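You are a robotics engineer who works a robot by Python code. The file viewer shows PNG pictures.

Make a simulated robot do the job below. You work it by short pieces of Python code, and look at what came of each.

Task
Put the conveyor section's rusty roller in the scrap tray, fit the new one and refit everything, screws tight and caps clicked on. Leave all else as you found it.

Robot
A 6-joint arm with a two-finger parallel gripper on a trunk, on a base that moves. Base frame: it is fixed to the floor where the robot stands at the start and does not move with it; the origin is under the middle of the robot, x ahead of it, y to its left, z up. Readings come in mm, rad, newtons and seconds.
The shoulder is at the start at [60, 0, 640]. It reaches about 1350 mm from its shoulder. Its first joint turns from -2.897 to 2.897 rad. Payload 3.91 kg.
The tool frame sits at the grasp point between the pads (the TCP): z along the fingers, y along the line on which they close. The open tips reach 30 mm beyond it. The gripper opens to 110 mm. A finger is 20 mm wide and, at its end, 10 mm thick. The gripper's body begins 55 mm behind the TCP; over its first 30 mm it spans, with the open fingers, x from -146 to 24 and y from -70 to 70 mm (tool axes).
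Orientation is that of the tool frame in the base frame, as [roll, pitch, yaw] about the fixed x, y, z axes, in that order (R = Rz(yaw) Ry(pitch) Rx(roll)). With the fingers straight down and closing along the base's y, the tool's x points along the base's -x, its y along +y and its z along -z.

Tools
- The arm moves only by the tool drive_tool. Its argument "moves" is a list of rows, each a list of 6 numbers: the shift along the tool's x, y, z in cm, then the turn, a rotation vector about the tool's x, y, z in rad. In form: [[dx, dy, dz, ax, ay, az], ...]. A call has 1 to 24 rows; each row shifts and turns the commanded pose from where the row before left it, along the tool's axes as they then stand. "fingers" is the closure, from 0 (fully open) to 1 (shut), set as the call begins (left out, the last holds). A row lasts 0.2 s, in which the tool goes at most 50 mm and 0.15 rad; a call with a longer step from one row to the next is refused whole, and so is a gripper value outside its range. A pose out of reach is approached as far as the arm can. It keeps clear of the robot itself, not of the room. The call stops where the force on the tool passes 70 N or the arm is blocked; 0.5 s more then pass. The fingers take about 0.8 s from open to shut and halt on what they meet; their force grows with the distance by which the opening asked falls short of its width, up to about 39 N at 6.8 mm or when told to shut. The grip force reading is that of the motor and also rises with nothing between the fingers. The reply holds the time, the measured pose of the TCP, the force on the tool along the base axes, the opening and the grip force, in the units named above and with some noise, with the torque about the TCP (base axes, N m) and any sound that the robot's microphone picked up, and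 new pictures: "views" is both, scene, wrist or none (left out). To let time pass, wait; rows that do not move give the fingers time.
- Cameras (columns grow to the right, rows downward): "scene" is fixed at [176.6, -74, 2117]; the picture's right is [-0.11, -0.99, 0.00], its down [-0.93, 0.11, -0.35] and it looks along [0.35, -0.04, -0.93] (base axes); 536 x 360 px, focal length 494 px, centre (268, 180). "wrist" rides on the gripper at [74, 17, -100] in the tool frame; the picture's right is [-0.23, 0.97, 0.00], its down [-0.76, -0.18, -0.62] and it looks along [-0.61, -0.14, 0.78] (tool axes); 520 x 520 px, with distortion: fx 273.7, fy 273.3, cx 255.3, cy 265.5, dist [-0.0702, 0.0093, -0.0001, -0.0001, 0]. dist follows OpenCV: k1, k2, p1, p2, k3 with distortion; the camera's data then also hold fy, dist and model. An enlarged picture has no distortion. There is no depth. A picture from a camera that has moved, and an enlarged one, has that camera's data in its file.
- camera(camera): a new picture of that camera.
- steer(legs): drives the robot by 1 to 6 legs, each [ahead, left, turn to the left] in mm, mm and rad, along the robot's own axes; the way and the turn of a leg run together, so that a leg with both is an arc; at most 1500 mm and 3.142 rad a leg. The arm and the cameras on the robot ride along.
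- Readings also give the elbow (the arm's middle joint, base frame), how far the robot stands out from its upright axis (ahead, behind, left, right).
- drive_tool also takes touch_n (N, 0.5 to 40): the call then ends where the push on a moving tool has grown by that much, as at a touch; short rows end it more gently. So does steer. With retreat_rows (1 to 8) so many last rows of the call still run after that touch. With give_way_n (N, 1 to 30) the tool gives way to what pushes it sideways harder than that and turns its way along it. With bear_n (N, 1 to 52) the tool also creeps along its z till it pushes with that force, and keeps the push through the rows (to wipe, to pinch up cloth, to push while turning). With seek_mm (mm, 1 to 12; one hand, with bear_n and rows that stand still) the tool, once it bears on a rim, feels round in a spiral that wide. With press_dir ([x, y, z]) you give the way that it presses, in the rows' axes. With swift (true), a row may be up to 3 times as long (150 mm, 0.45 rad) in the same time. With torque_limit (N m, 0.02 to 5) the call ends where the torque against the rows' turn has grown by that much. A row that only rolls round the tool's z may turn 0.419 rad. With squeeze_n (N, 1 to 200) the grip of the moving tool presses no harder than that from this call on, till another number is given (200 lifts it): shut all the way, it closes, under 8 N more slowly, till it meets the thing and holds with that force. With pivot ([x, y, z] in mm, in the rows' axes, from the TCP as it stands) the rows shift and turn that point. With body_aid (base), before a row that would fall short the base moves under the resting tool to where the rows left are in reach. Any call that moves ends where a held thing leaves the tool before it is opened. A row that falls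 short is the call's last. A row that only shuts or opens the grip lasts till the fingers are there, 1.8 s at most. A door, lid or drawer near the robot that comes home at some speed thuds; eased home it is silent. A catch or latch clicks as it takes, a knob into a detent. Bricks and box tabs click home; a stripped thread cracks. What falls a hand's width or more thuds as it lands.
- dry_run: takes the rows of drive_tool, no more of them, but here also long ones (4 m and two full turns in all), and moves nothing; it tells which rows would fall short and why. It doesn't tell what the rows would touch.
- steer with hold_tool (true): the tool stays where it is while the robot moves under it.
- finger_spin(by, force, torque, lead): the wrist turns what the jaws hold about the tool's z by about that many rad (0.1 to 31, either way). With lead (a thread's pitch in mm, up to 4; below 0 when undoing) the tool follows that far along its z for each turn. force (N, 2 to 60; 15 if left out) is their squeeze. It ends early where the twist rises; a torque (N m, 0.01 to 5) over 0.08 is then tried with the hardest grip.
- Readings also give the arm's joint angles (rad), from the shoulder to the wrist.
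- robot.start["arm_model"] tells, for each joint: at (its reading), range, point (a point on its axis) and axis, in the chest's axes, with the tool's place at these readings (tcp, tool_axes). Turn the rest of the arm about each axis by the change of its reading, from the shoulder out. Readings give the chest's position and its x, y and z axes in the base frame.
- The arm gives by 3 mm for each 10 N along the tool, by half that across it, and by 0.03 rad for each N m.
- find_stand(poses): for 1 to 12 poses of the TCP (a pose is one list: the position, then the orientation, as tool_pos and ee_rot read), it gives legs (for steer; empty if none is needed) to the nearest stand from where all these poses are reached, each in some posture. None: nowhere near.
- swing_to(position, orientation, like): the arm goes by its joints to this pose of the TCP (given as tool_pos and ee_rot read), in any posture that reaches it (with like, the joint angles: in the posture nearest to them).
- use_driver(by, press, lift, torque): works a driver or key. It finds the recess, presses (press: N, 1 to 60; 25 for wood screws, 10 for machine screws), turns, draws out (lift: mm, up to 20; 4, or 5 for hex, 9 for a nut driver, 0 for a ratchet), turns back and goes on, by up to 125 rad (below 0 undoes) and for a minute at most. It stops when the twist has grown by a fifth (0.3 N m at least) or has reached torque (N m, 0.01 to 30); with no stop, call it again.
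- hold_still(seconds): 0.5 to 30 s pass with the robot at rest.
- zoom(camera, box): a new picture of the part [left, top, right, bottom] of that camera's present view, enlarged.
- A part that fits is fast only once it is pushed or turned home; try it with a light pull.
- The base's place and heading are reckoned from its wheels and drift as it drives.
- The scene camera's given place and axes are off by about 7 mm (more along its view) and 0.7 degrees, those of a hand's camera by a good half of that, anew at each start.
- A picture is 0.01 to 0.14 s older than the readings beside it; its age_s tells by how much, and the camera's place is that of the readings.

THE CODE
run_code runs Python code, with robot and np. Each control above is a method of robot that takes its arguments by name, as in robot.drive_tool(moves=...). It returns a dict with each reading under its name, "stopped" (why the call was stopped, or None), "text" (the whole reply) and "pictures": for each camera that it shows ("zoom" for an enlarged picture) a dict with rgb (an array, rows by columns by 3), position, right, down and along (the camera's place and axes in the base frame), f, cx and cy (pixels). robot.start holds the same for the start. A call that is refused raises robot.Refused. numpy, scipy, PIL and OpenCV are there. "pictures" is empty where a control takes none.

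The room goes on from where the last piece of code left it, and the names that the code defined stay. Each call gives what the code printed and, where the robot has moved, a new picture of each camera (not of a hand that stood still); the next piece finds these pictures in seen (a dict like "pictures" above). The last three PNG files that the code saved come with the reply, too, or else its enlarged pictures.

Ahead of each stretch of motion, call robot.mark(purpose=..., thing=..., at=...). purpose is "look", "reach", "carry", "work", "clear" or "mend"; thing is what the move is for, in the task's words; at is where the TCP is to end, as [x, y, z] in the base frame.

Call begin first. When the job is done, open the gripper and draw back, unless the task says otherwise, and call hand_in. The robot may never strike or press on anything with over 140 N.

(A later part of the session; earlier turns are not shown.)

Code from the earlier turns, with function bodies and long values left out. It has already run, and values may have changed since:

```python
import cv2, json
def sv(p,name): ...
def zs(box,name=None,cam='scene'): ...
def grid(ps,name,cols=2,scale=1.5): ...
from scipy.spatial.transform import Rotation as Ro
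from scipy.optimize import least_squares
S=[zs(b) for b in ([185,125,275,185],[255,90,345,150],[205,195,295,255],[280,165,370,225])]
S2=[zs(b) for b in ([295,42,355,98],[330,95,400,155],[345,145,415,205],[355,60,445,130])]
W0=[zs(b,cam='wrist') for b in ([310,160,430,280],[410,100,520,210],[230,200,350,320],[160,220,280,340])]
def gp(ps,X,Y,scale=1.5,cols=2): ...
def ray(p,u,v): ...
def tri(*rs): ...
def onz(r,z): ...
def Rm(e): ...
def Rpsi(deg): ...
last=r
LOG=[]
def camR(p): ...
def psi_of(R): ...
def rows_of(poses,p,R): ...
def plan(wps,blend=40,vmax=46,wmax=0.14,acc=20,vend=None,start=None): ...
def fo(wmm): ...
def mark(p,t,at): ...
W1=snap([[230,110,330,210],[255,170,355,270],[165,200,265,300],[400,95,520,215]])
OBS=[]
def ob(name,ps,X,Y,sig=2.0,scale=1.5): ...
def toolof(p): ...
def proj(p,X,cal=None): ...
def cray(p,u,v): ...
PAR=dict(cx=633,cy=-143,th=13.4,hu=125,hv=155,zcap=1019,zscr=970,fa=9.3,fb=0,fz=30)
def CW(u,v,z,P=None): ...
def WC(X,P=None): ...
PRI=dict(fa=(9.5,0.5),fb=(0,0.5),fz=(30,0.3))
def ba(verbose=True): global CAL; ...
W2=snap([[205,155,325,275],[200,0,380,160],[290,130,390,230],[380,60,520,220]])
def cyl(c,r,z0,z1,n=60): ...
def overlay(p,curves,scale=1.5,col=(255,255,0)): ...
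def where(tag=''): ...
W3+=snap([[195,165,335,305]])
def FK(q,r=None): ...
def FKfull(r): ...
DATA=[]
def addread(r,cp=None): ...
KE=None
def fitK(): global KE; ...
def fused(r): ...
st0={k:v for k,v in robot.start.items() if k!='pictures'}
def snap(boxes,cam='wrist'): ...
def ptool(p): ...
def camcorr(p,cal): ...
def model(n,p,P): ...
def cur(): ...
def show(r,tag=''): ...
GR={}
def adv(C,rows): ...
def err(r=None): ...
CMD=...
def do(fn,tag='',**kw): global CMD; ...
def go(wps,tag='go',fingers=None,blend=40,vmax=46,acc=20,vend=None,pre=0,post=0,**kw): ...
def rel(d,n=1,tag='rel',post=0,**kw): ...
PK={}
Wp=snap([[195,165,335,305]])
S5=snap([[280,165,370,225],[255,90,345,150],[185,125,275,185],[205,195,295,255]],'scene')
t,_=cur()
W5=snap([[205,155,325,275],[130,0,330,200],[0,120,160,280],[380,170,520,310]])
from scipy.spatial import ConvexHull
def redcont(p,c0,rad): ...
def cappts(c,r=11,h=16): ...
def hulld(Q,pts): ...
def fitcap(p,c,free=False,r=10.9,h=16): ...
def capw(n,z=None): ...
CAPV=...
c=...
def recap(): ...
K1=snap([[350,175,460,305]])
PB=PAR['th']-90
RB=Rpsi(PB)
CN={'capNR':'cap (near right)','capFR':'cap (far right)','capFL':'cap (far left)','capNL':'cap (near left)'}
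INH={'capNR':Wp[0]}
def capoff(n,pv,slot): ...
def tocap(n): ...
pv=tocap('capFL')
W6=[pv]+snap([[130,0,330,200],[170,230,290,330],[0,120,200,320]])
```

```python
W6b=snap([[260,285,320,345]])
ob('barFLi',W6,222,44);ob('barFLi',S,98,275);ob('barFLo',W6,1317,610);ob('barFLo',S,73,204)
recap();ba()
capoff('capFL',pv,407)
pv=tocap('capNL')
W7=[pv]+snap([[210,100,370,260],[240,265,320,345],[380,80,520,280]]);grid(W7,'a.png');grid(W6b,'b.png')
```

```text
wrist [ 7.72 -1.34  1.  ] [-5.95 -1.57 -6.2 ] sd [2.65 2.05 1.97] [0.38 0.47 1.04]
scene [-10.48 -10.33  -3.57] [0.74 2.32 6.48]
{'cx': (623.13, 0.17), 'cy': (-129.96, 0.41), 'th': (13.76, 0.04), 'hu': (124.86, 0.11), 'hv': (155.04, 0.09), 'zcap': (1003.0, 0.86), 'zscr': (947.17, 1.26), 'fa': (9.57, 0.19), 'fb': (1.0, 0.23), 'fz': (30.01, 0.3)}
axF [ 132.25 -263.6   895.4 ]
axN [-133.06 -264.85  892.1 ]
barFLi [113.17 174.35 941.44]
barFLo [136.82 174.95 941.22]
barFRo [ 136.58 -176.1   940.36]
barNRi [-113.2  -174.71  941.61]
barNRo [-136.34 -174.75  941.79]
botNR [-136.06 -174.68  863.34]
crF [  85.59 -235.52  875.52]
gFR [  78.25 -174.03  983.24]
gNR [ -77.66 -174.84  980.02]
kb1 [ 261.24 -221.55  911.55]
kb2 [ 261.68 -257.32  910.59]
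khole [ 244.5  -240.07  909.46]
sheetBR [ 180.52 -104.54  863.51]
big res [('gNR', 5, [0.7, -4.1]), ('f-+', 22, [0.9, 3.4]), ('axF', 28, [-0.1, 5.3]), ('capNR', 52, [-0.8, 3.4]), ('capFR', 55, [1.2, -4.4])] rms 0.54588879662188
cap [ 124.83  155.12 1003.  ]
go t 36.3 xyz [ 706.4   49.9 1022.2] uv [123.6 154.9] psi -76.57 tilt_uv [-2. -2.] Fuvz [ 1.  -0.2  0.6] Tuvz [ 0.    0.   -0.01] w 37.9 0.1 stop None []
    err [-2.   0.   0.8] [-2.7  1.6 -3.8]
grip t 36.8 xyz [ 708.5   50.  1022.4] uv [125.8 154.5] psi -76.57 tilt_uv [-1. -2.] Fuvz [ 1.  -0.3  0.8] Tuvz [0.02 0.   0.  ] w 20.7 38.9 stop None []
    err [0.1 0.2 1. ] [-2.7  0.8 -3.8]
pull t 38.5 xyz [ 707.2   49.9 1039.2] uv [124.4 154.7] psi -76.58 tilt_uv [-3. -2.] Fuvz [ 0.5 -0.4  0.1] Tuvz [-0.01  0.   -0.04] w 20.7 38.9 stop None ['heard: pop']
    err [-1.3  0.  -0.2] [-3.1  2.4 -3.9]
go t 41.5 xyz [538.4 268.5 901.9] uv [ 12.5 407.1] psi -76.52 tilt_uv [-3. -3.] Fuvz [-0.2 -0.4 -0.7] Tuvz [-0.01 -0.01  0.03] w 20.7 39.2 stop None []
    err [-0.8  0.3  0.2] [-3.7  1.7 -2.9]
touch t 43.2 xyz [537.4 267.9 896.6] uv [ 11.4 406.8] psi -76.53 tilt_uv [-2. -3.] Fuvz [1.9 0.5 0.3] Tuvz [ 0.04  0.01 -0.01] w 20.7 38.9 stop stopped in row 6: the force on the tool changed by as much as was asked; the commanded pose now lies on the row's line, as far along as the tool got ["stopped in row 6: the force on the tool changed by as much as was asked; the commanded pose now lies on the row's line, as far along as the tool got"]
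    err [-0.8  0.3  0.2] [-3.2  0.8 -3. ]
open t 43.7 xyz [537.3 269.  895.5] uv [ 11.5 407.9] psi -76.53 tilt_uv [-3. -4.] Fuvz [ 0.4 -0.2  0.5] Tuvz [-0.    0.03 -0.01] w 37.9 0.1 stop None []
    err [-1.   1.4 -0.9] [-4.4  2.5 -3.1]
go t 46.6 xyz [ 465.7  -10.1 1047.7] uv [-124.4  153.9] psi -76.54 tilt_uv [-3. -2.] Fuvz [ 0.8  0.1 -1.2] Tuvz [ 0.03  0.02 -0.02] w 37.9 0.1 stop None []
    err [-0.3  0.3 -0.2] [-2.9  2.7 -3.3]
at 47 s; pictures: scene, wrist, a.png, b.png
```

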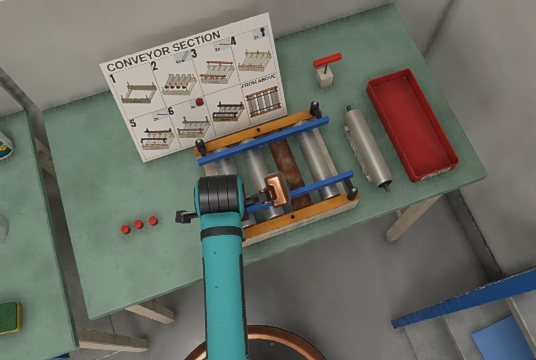

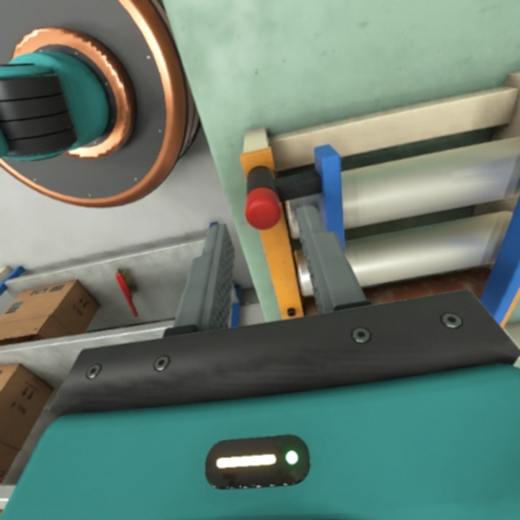

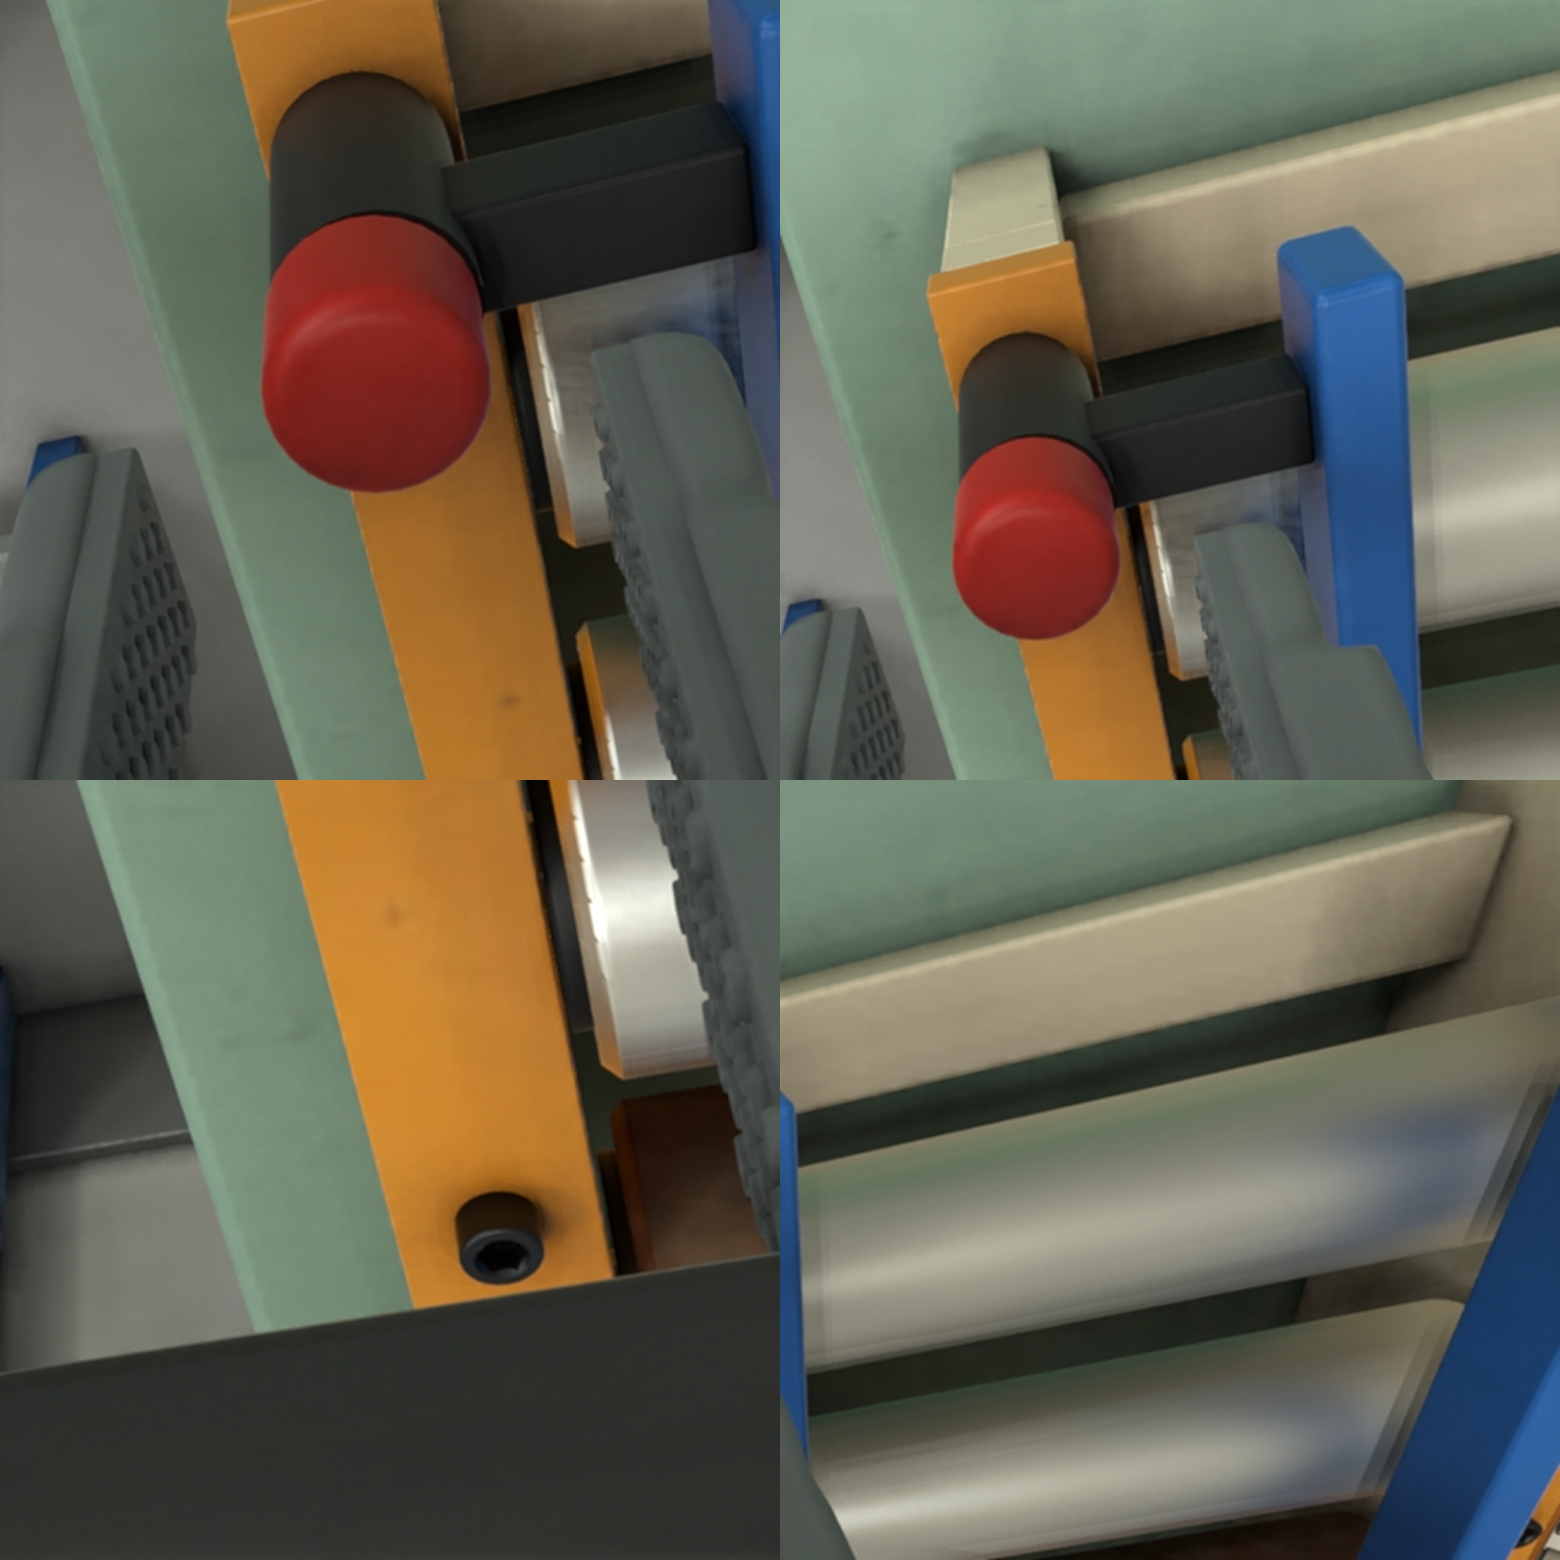

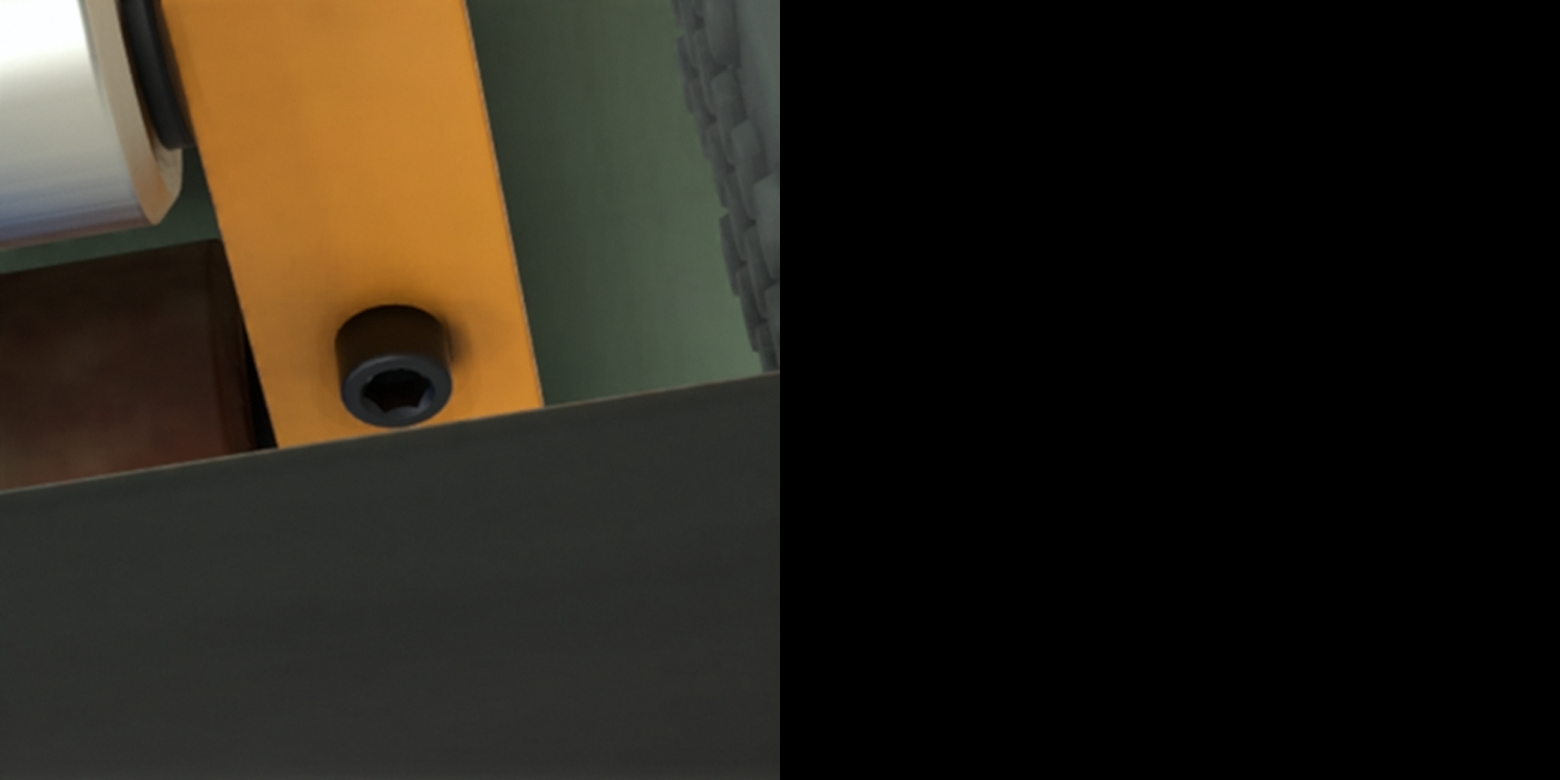

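```python
allr=[st0]+[l[2] for l in LOG]
print(len(allr),len(DATA))
for r_,d_ in zip(allr,DATA): r_['_d']=d_
def fitK():
    global KE,KC
    A=[];b=[];sg=np.array([.6,.6,.6,1.5,1.5,1.5])
    for J,R,e,ec,f in DATA:
        if f>8: continue
        A.append(np.c_[J,np.zeros((6,6))]/sg[:,None]);b.append(e/sg)
        if ec is not None:
            Bm=np.zeros((6,6));Bm[:3,:3]=R*1.5;Bm[3:,3:]=R*3
            A.append(np.c_[J,Bm]/sg[:,None]);b.append(ec/sg)
    A=np.vstack(A);b=np.concatenate(b);x=np.linalg.solve(A.T@A+np.eye(A.shape[1]),A.T@b);KE=x[:-6];KC=x[-6:]
    return (A@x-b).reshape(-1,6)*sg
rr=fitK()
a=np.array([e-J@KE for J,R,e,ec,f in DATA]);b=np.array([ec-J@KE-np.r_[R@KC[:3]*1.5,R@KC[3:]*3] for J,R,e,ec,f in DATA])
print('read-FK',a.std(0),'\ncam-FK',b.std(0),'\nread-cam',(a-b).std(0),KC)
def fused(r):
    p,R,J=FKfull(r);e=J@KE
    if '_d' in r:
        _,_,e1,e2,_=r['_d'];e=(e+e1+e2-np.r_[R@KC[:3]*1.5,R@KC[3:]*3])/3
    return p+e[:3],Ro.from_rotvec(e[3:]/1000).as_matrix()@R
last['_d']=DATA[-1]
for tag,kw,r_ in LOG[-16:]: show(r_,tag)
```

```text
24 24
read-FK [0.84 0.81 0.73 1.33 1.34 1.09] 
cam-FK [0.73 1.03 0.82 1.04 1.22 1.03] 
read-cam [0.9  0.89 0.73 1.25 1.19 1.53] [ 0.57 -0.35  0.04  0.68  0.52  0.22]
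open t 17.5 xyz [552.5 197.8 896.9] uv [  9.3 335.2] psi -76.11 tilt_uv [-3.  2.] Fuvz [ 0.1 -0.1  0.2] Tuvz [-0.02 -0.    0.01] w 37.6 0.1 stop None []
go t 22.2 xyz [ 779.1 -249.6 1047.6] uv [ 123.  -153.3] psi -76.12 tilt_uv [-2.  3.] Fuvz [-0.5  1.  -0.6] Tuvz [-0.01  0.02  0.01] w 37.6 0.1 stop None []
go t 23.1 xyz [ 781.6 -251.7 1022. ] uv [ 125. -156.] psi -76.13 tilt_uv [-4.  4.] Fuvz [ 0.2  0.1 -0.1] Tuvz [0.01 0.02 0.02] w 37.6 0.0 stop None []
grip t 23.9 xyz [ 781.5 -251.1 1021.9] uv [ 125.  -155.4] psi -76.52 tilt_uv [-5.  5.] Fuvz [ 1.  -0.   0.2] Tuvz [-0.01  0.    0.04] w 21.0 38.9 stop None []
pull t 25.7 xyz [ 781.5 -252.  1039.1] uv [ 124.8 -156.2] psi -76.54 tilt_uv [-5.  5.] Fuvz [ 0.6 -0.1  0.6] Tuvz [-0.   -0.01 -0.01] w 21.0 38.9 stop None ['heard: pop']
go t 30.5 xyz [548.5 234.4 902.7] uv [ 14.2 371.7] psi -76.53 tilt_uv [-3.  4.] Fuvz [ 0.8 -0.3  0. ] Tuvz [-0.   -0.01  0.03] w 21.0 38.2 stop None []
touch t 32.2 xyz [547.6 234.6 896.2] uv [ 13.3 372. ] psi -76.57 tilt_uv [-4.  4.] Fuvz [-1.3 -0.3  1.1] Tuvz [-0.02 -0.01  0.  ] w 21.0 38.6 stop stopped in row 6: the force on the tool changed by as much as was asked; the commanded pose now lies on the row's line, as far along as the tool got ["stopped in row 6: the force on the tool changed by as much as was asked; the commanded pose now lies on the row's line, as far along as the tool got"]
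open t 32.7 xyz [547.6 234.  896. ] uv [ 13.2 371.5] psi -76.61 tilt_uv [-5.  3.] Fuvz [-0.1  0.1  0.2] Tuvz [-0.01  0.    0.01] w 37.9 0.1 stop None []
go t 35.4 xyz [ 709.    51.1 1047.9] uv [126.5 155.4] psi -76.54 tilt_uv [-1. -3.] Fuvz [ 0.1 -1.2  0.1] Tuvz [-0.02 -0.01 -0.01] w 37.9 0.0 stop None []
go t 36.3 xyz [ 707.1   50.5 1022.5] uv [124.4 155.3] psi -76.57 tilt_uv [-2. -3.] Fuvz [ 1.  -0.2  0.6] Tuvz [ 0.    0.   -0.01] w 37.9 0.1 stop None []
grip t 36.8 xyz [ 708.8   49.9 1022.6] uv [125.9 154.3] psi -76.57 tilt_uv [-2. -3.] Fuvz [ 1.  -0.3  0.8] Tuvz [0.02 0.   0.  ] w 20.7 38.9 stop None []
pull t 38.5 xyz [ 707.4   49.6 1040.2] uv [124.6 154.4] psi -76.59 tilt_uv [-3. -3.] Fuvz [ 0.5 -0.4  0.1] Tuvz [-0.01  0.   -0.04] w 20.7 38.9 stop None ['heard: pop']
go t 41.5 xyz [538.1 267.6 902.9] uv [ 11.9 406.4] psi -76.53 tilt_uv [-2. -4.] Fuvz [-0.2 -0.4 -0.7] Tuvz [-0.01 -0.01  0.03] w 20.7 39.2 stop None []
touch t 43.2 xyz [537.4 268.2 896.7] uv [ 11.4 407.1] psi -76.56 tilt_uv [-2. -4.] Fuvz [1.9 0.5 0.3] Tuvz [ 0.04  0.01 -0.01] w 20.7 38.9 stop stopped in row 6: the force on the tool changed by as much as was asked; the commanded pose now lies on the row's line, as far along as the tool got ["stopped in row 6: the force on the tool changed by as much as was asked; the commanded pose now lies on the row's line, as far along as the tool got"]
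open t 43.7 xyz [537.1 268.4 895.6] uv [ 11.2 407.4] psi -76.54 tilt_uv [-3. -4.] Fuvz [ 0.4 -0.2  0.5] Tuvz [-0.    0.03 -0.01] w 37.9 0.1 stop None []
go t 46.6 xyz [ 465.   -10.2 1047.9] uv [-125.1  153.9] psi -76.52 tilt_uv [-3. -2.] Fuvz [ 0.8  0.1 -1.2] Tuvz [ 0.03  0.02 -0.02] w 37.9 0.1 stop None []
at 47 s; pictures: none, as the robot has not moved
```

```python
BIAS=np.array([-0.9,0.3,0.3])
def do(fn,tag='',**kw):
    global last,CMD,BIAS
    r=fn(**kw); addread(r,robot.camera(camera='wrist')['pictures']['wrist']);r['_d']=DATA[-1];last=r
    LOG.append((tag,kw,{k:v for k,v in r.items() if k!='pictures'}));fitK();show(r,tag)
    t,R=fused(r)
    if 'moves' in kw and not any(k in kw for k in('bear_n','give_way_n','seek_mm','pivot','retreat_rows')):
        if not r['stopped']:
            CMD=adv(CMD,kw['moves'])
            if np.linalg.norm(r['ft_force'])<5 or kw.get('_free'): BIAS=BIAS+0.35*(t-CMD[0]-BIAS)
        else:
            best=None;C=CMD
            for w_ in kw['moves']:
                for f in np.linspace(0,1,41):
                    C2=adv(C,[np.array(w_)*f]);d=np.linalg.norm(C2[0]+BIAS-t)+200*np.linalg.norm(Ro.from_matrix(R@C2[1].T).as_rotvec())
                    if best is None or d<best[0]: best=(d,C2)
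                C=adv(C,[w_])
            CMD=best[1]
    elif fn!=robot.hold_still:
        CMD=[t-BIAS,R]
    LOG[-1][2]['cmd']=[CMD[0].copy(),CMD[1].copy()]
    e=err();print('    err',e[0].round(1),e[1].round(1),'bias',BIAS.round(1));return r
def go(wps,tag='go',fingers=None,blend=40,vmax=46,acc=20,vend=None,pre=0,post=0,**kw):
    b=BIAS
    wps=[(np.array(w_[0])-b,w_[1]) if isinstance(w_,tuple) else np.array(w_)-b for w_ in wps]
    rows=[[0.]*6]*pre+plan(wps,blend,vmax,0.14,acc,vend,CMD)+[[0.]*6]*post
    if fingers is not None: kw['fingers']=fingers
    if len(rows)>24: print('rows',len(rows))
    while rows:
        r=do(robot.drive_tool,tag,moves=rows[:24],**kw); rows=rows[24:]
        if r['stopped']: break
    return r
def here(): return CMD[0]+BIAS
_show=show
def show(r,tag=''):
    r2=dict(r)
    if r['stopped']: r2['text']='\n'.join(l for l in r['text'].split('\n') if not l.startswith(r['stopped'][:25])); r2['stopped']=r['stopped'][:200].replace("; the commanded pose now lies on the row's line, as far along as the tool got",'')
    _show(r2,tag)
ob('scrF',W6b,397,391);ob('scrN',W7,501,1255);ob('barNLo',W7,929,293);ob('barNLo',S,191,996);ob('barNLi',W7,1075,262);ob('barNLi',S,163,916)
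ob('botNL',W7,953,170,3);ob('botNL',S,212,1050)
recap();ba()
ZT=861
def atu(r,v):
    o,d=r;o2=WC(o);d2=WC(o+d)-o2;return o2+d2*(v-o2[1])/d2[1]
for n,X,Y in (('top inner',1402,283),('top outer',1317,293),('bot outer',1280,243),('bot inner',1353,227)):
    print(n,atu(cray(*gp(W7,X,Y)),175))
for n,X,Y in (('top inner',997,760),('top outer',1047,748),('bot outer',1068,700),('bot inner',1020,710)):
    print(n,atu(cray(*gp(W6,X+(0 if X>780 else 780),Y)),175))
PB=PAR['th']-90;RB=Rpsi(PB)
capoff('capNL',pv,443)
S6=snap([[185,125,275,185],[255,90,345,150],[205,195,295,255],[280,165,370,225]],'scene')
tg=CW(-78,0,1030);mark('reach','near guide',CW(-78,0,996));t=here()
go([t+[0,0,60],CW(-10,330,1065),(tg+[0,0,35],RB),tg],blend=[30,60,25],vend=14,fingers=fo(32))
W8=snap([[190,130,350,290],[140,0,340,200]]);grid(W8,'a.png');grid(S6,'b.png')
```

```text
wrist [5.5  3.53 2.58] [-6.77 -1.88 -6.54] sd [2.12 1.57 1.57] [0.31 0.41 0.96]
scene [ -9.33 -10.26  -3.15] [0.05 3.23 4.61]
{'cx': (623.22, 0.15), 'cy': (-129.38, 0.37), 'th': (13.74, 0.04), 'hu': (124.98, 0.07), 'hv': (155.15, 0.12), 'zcap': (1004.24, 0.79), 'zscr': (948.81, 1.02), 'fa': (9.6, 0.18), 'fb': (1.05, 0.22), 'fz': (30.0, 0.3)}
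axF [ 132.98 -263.91  896.55]
axN [-132.6  -264.72  894.31]
barFLi [113.53 174.03 942.84]
barFLo [136.99 174.78 942.94]
barFRo [ 137.03 -176.43  941.19]
barNLi [-113.46  174.4   942.72]
barNLo [-136.92  174.54  940.9 ]
barNRi [-113.14 -174.52  943.06]
barNRo [-136.49 -174.7   943.62]
botNL [-134.67  174.91  861.46]
botNR [-136.31 -174.41  866.19]
crF [  83.21 -233.88  881.4 ]
gFR [  79.06 -174.28  983.12]
gNR [ -78.13 -174.69  982.55]
kb1 [ 261.64 -221.8   912.89]
kb2 [ 262.22 -257.66  911.84]
khole [ 245.01 -240.41  910.66]
sheetBR [ 181.21 -105.24  863.83]
big res [('f-+', 22, [0.0, 3.3]), ('capFR', 63, [0.9, -2.7]), ('capNL', 69, [3.0, 2.5])] rms 0.448485591861041
top inner [-74.13 175.   987.2 ]
top outer [-83.89 175.   983.63]
bot outer [-84.49 175.   960.09]
bot inner [-74.43 175.   960.88]
top inner [ 75.27 175.   985.5 ]
top outer [ 84.97 175.   985.43]
bot outer [ 85.07 175.   961.8 ]
bot inner [ 74.57 175.   960.76]
cap [-125.29  155.36 1004.24]
go t 47.6 xyz [ 465.1   -8.3 1023. ] uv [-124.8  155.1] psi -76.55 tilt_uv [-4. -3.] Fuvz [ 0.7 -0.3 -0.1] Tuvz [-0.02 -0.    0.01] w 37.9 0.1 stop None []
    err [-0.4  0.2  0.8] [-4.1  2.6 -5. ] bias [-0.7  0.3  0.5]
grip t 48.2 xyz [ 465.5   -7.9 1023.2] uv [-124.4  155.5] psi -76.06 tilt_uv [-5. -2.] Fuvz [0.1 0.2 0.4] Tuvz [ 0.01  0.04 -0.05] w 21.0 38.8 stop None []
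    err [-0.   0.6  1. ] [-3.5  4.3  3.6] bias [-0.5  0.4  0.7]
pull t 49.8 xyz [ 465.    -7.6 1040.1] uv [-124.8  155.8] psi -76.05 tilt_uv [-3. -3.] Fuvz [-0.3  0.1  0.4] Tuvz [-0.02  0.   -0.03] w 21.0 39.1 stop None ['heard: pop']
    err [-0.5  0.9 -0.1] [-3.6  2.5  3.7] bias [-0.5  0.6  0.4]
go t 52.8 xyz [529.6 306.1 900.5] uv [ 12.5 445.2] psi -76.06 tilt_uv [-2. -1.] Fuvz [ 0.1 -0.   0.4] Tuvz [-0.01  0.01  0.01] w 21.0 39.2 stop None []
    err [-0.6  2.8 -0.6] [-0.9  1.6  3.6] bias [-0.5  1.4  0. ]
touch t 54.3 xyz [529.  304.2 896.1] uv [ 11.4 443.6] psi -76.04 tilt_uv [-2. -1.] Fuvz [ 1.1 -0.1  1.1] Tuvz [-0.03  0.01  0.01] w 21.0 39.3 stop stopped in row 5: the force on the tool changed by as much as was asked []
    err [-1.2  1.   0. ] [-1.2  1.4  3.8] bias [-0.5  1.4  0. ]
open t 54.8 xyz [529.4 303.5 895.9] uv [ 11.7 442.7] psi -76.09 tilt_uv [-5. -1.] Fuvz [ 0.4 -0.3  0.6] Tuvz [-0.02 -0.01 -0.01] w 38.1 0.1 stop None []
    err [-0.8  0.2 -0.2] [-2.2  4.3  3.1] bias [-0.6  1.  -0. ]
go t 58.8 xyz [ 547.4 -148.7 1029.7] uv [-78.2  -0.8] psi -76.10 tilt_uv [-4. -0.] Fuvz [-0.4 -0.4  0. ] Tuvz [-0.02 -0.05  0.  ] w 31.7 0.1 stop None []
    err [-0.6  0.2 -0.3] [-1.3  3.8  2.8] bias [-0.6  0.7 -0.1]
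at 59 s; pictures: scene, wrist, a.png, b.png
```

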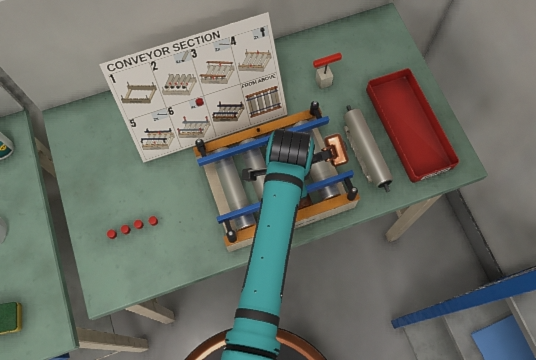

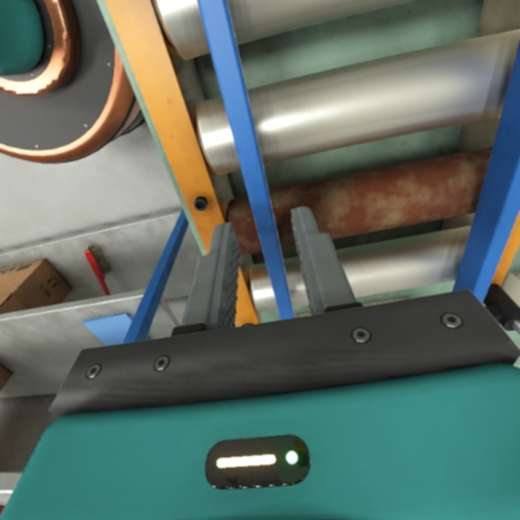

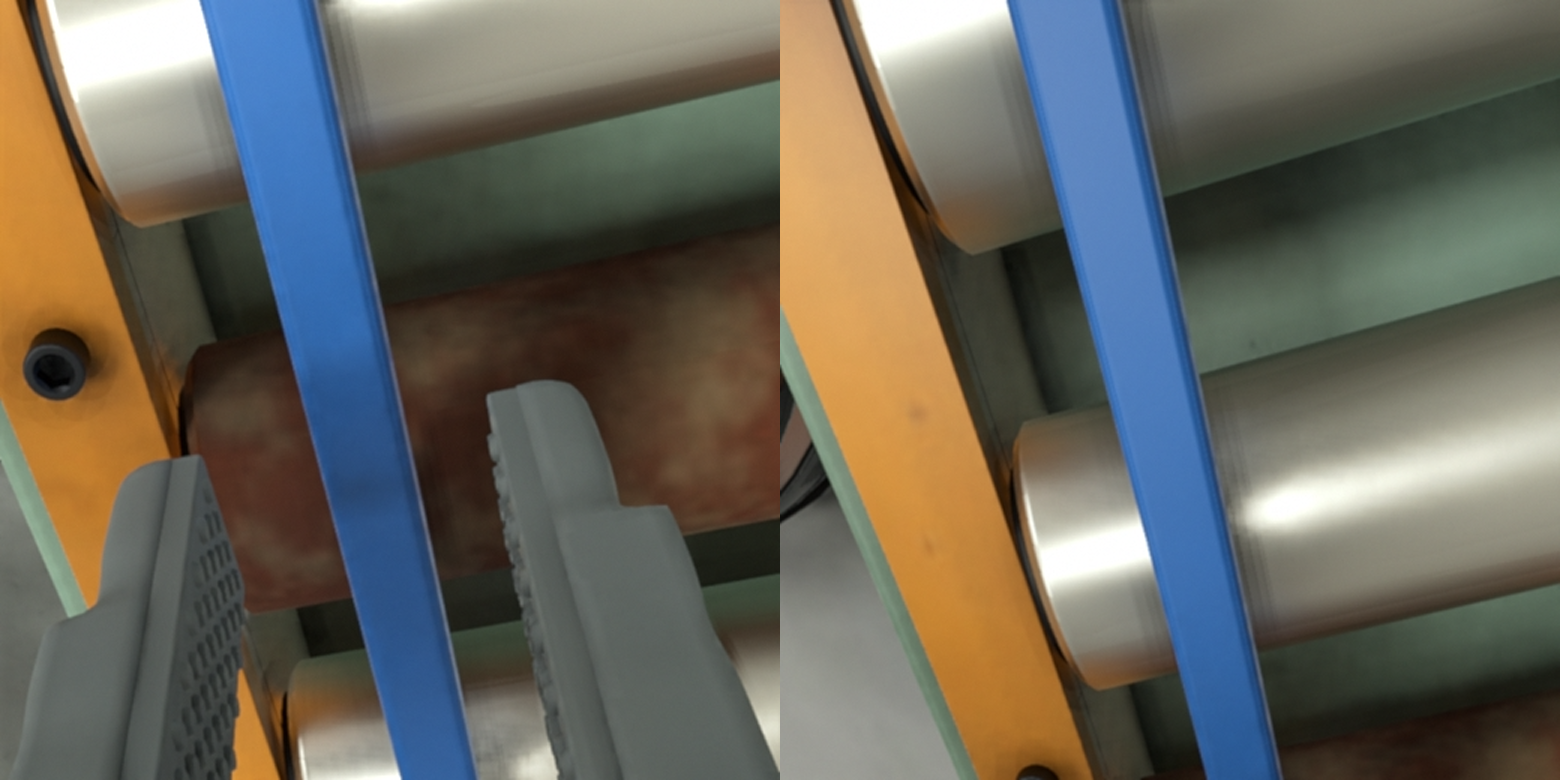

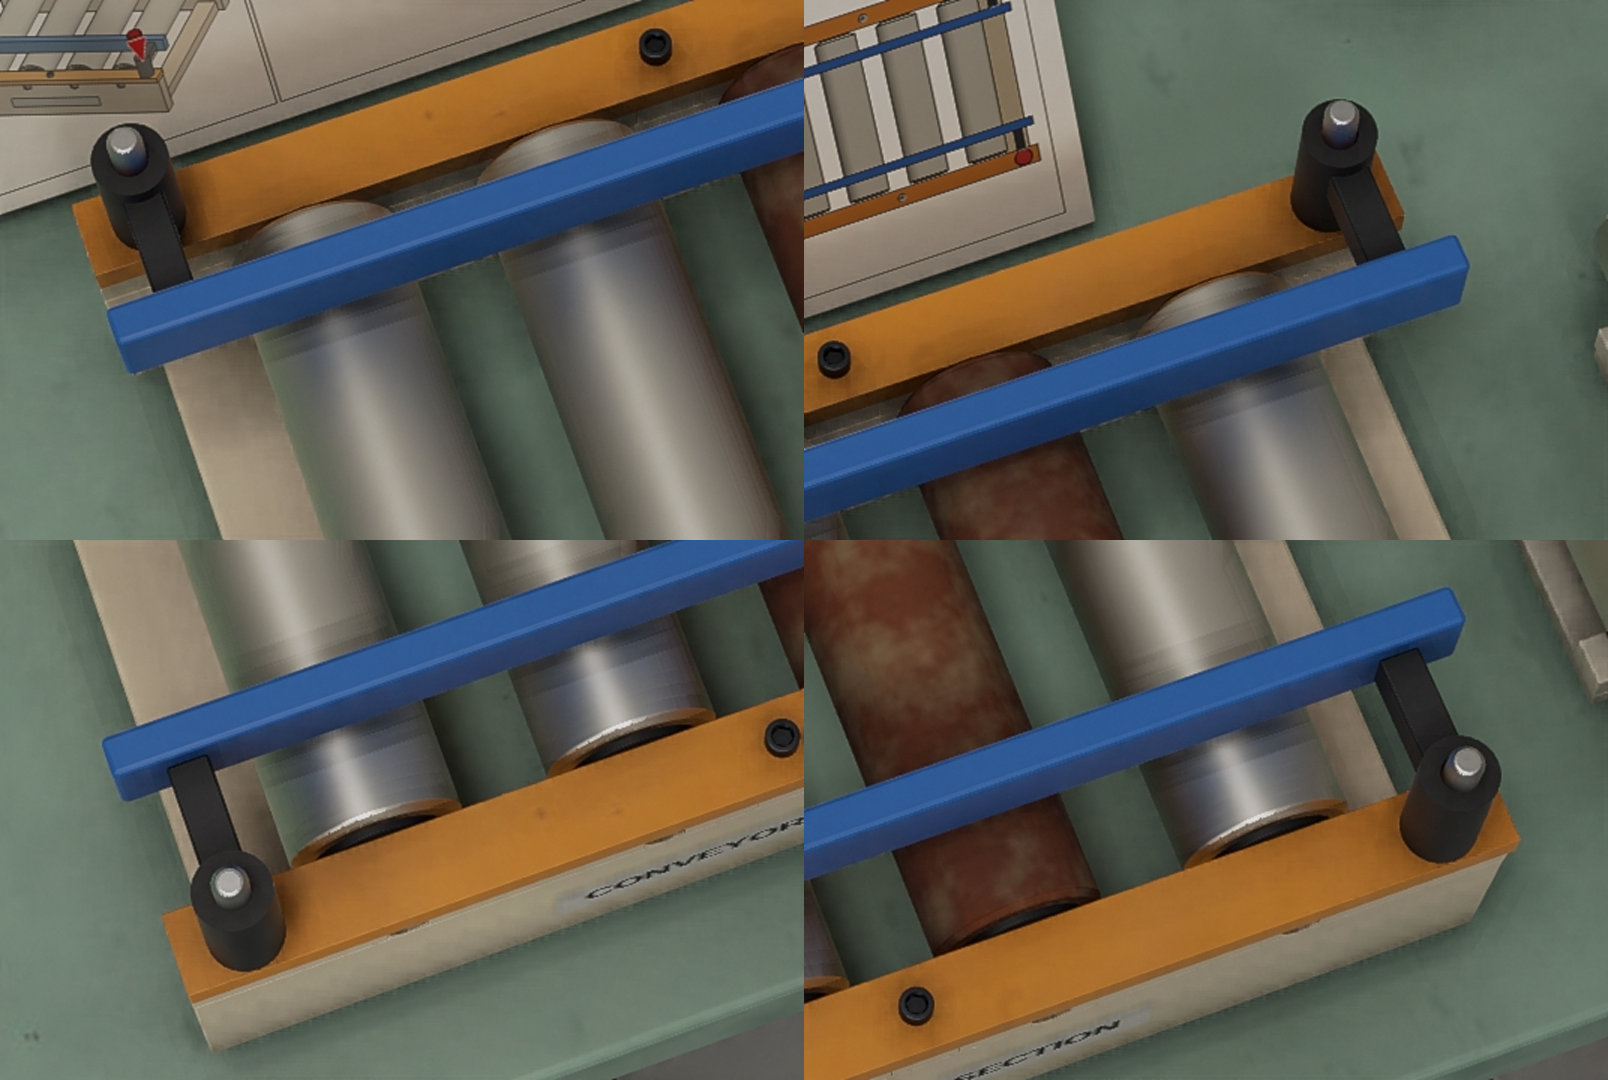

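```python
ob('scrN',W8,54,371)
for n,X,Y in (('pstFL',123,142),('pstFR',1342,116),('pstNL',229,883),('pstNR',1469,761)): ob(n,S6,X,Y,1.0)
PAR['zpst']=1000.
recap();ba(False)
for X,Y in ((203,20),(385,740),(318,20),(466,740)): print(WC(onz(cray(*gp(W8,X,Y)),984)))
PB=PAR['th']-90;RB=Rpsi(PB)
tg=CW(-79.7,0,1001);mark('reach','near guide',tg)
go([(tg,RB)],vend=8,acc=12)
do(robot.drive_tool,'grip',moves=[[0]*6],fingers=1.0);GR['gN']=LOG[-1][2]
G1=snap([[190,130,350,290]])
S7=snap([[205,195,265,255],[310,160,370,220]],'scene')
grid(G1+S7,'a.png')
```

```text
wrist [4.93 4.14 2.53] [-6.87 -1.99 -6.3 ] sd [2.05 1.5  1.54] [0.3  0.4  0.96]
scene [-8.37 -9.95 -2.7 ] [-0.35  4.24  5.34]
{'cx': (623.34, 0.15), 'cy': (-129.41, 0.37), 'th': (13.72, 0.03), 'hu': (124.98, 0.07), 'hv': (155.11, 0.1), 'zcap': (1004.32, 0.77), 'zscr': (948.73, 1.0), 'fa': (9.59, 0.18), 'fb': (0.99, 0.22), 'fz': (30.0, 0.3), 'zpst': (995.95, 1.09)}
big res [('f-+', 22, [0.2, 3.3]), ('f+-', 24, [3.3, -0.1]), ('scrN', 59, [-0.1, 5.0]), ('pstNR', 63, [-1.7, 0.8]), ('capNR', 66, [-0.8, 2.5]), ('capFR', 68, [0.2, -3.4]), ('capNL', 74, [2.9, 0.7])] rms 0.5110273789467894
[-84.18  50.39 984.  ]
[-84.98 -53.5  984.  ]
[-72.39  47.68 984.  ]
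[-72.85 -56.31 984.  ]
go t 60.0 xyz [ 547.2 -147.8 1001.6] uv [-78.3   0.2] psi -76.08 tilt_uv [-5. -1.] Fuvz [ 0.9 -0.3  0.5] Tuvz [ 0.   -0.02 -0.01] w 31.7 0.0 stop None []
    err [0.7 1.2 0.4] [-2.1  4.6  3.4] bias [-0.2  0.9  0.1]
grip t 60.8 xyz [ 546.8 -147.6 1002.1] uv [-78.6   0.5] psi -76.11 tilt_uv [-1. -1.] Fuvz [ 2.4 -0.3  1.1] Tuvz [ 0.02 -0.14  0.  ] w 11.5 38.7 stop None []
    err [0.3 1.4 1. ] [-1.2  0.3  3. ] bias [-0.   1.1  0.4]
at 61 s; pictures: scene, wrist, a.png
```

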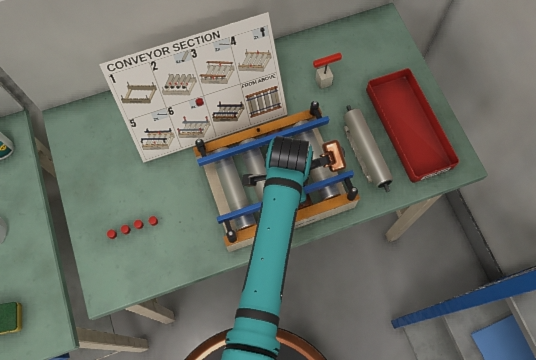

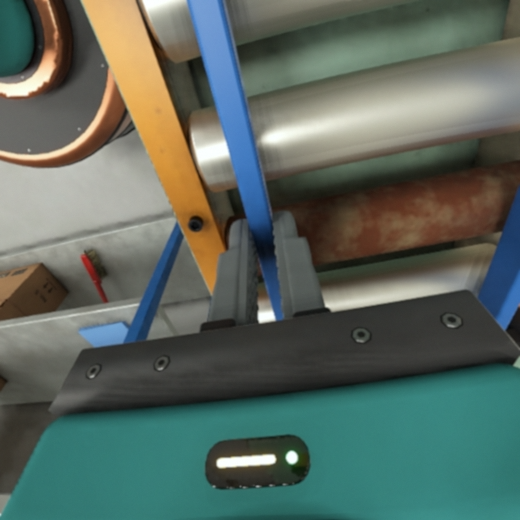

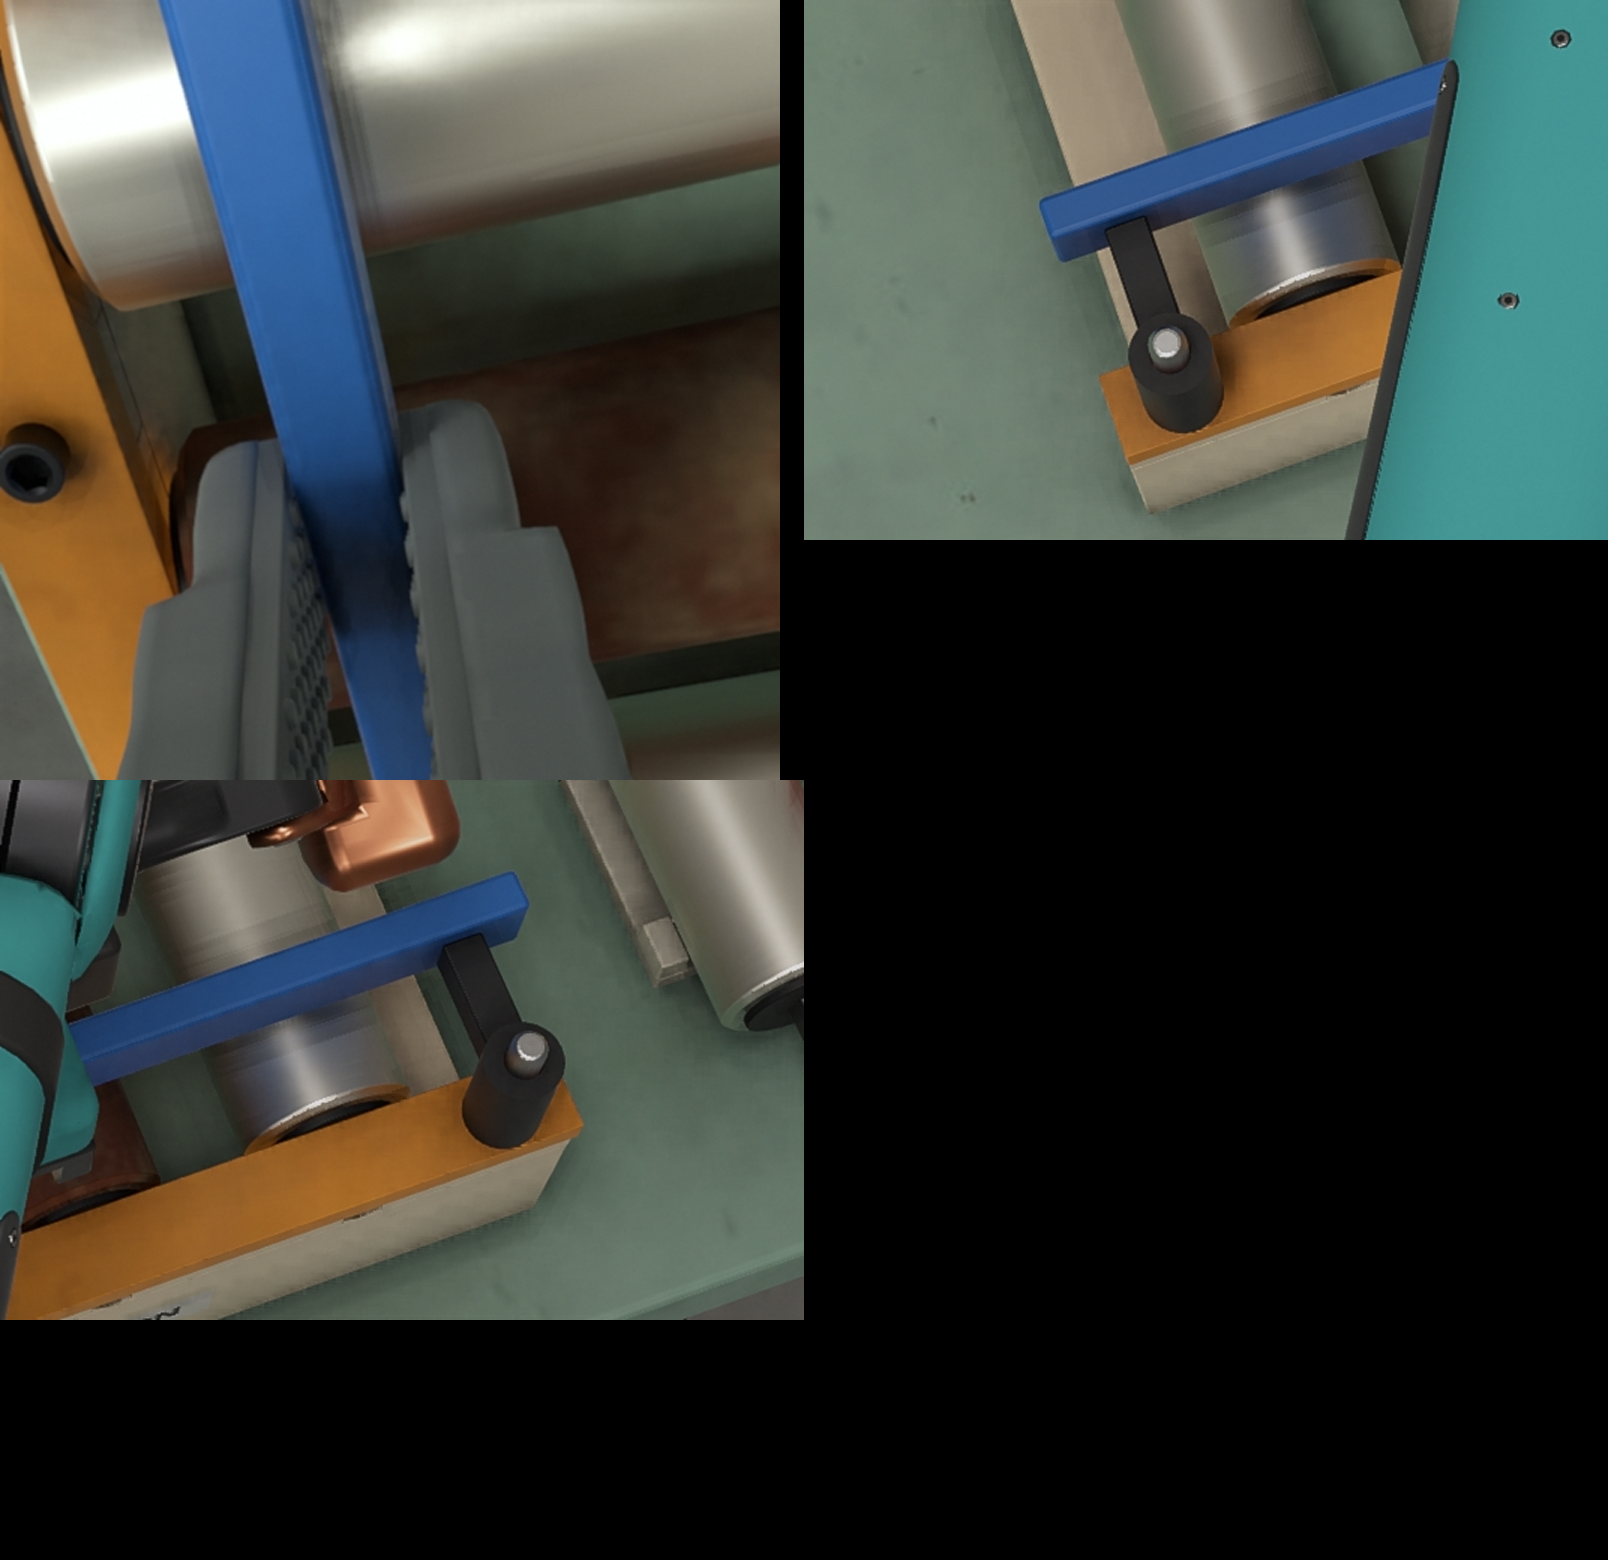

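```python
def dW(u,v,z): return CW(u,v,z)-CW(0,0,0)
mark('carry','near guide',CW(-27,364,901))
r=rel(dW(0.4,0,62),13,'lift',touch_n=20)
REF={}
BX={'NL':[205,195,265,255],'NR':[320,155,380,215],'FL':[175,115,235,175],'FR':[285,75,345,135]}
REF['gN']=(LOG[-1][2],snap([BX['NL'],BX['NR']],'scene'),snap([[190,130,350,290]]))
grid(REF['gN'][1]+REF['gN'][2],'a.png')
```

```text
lift t 63.9 xyz [ 546.2 -148.  1063.5] uv [-79.3   0.2] psi -76.08 tilt_uv [-1.  1.] Fuvz [-1.   0.1 -1.1] Tuvz [-0.   -0.02 -0.04] w 11.5 38.8 stop None []
    err [-0.7  0.9  0.3] [1.  0.8 3.5] bias [-0.2  1.   0.4]
at 64 s; pictures: scene, wrist, a.png
```

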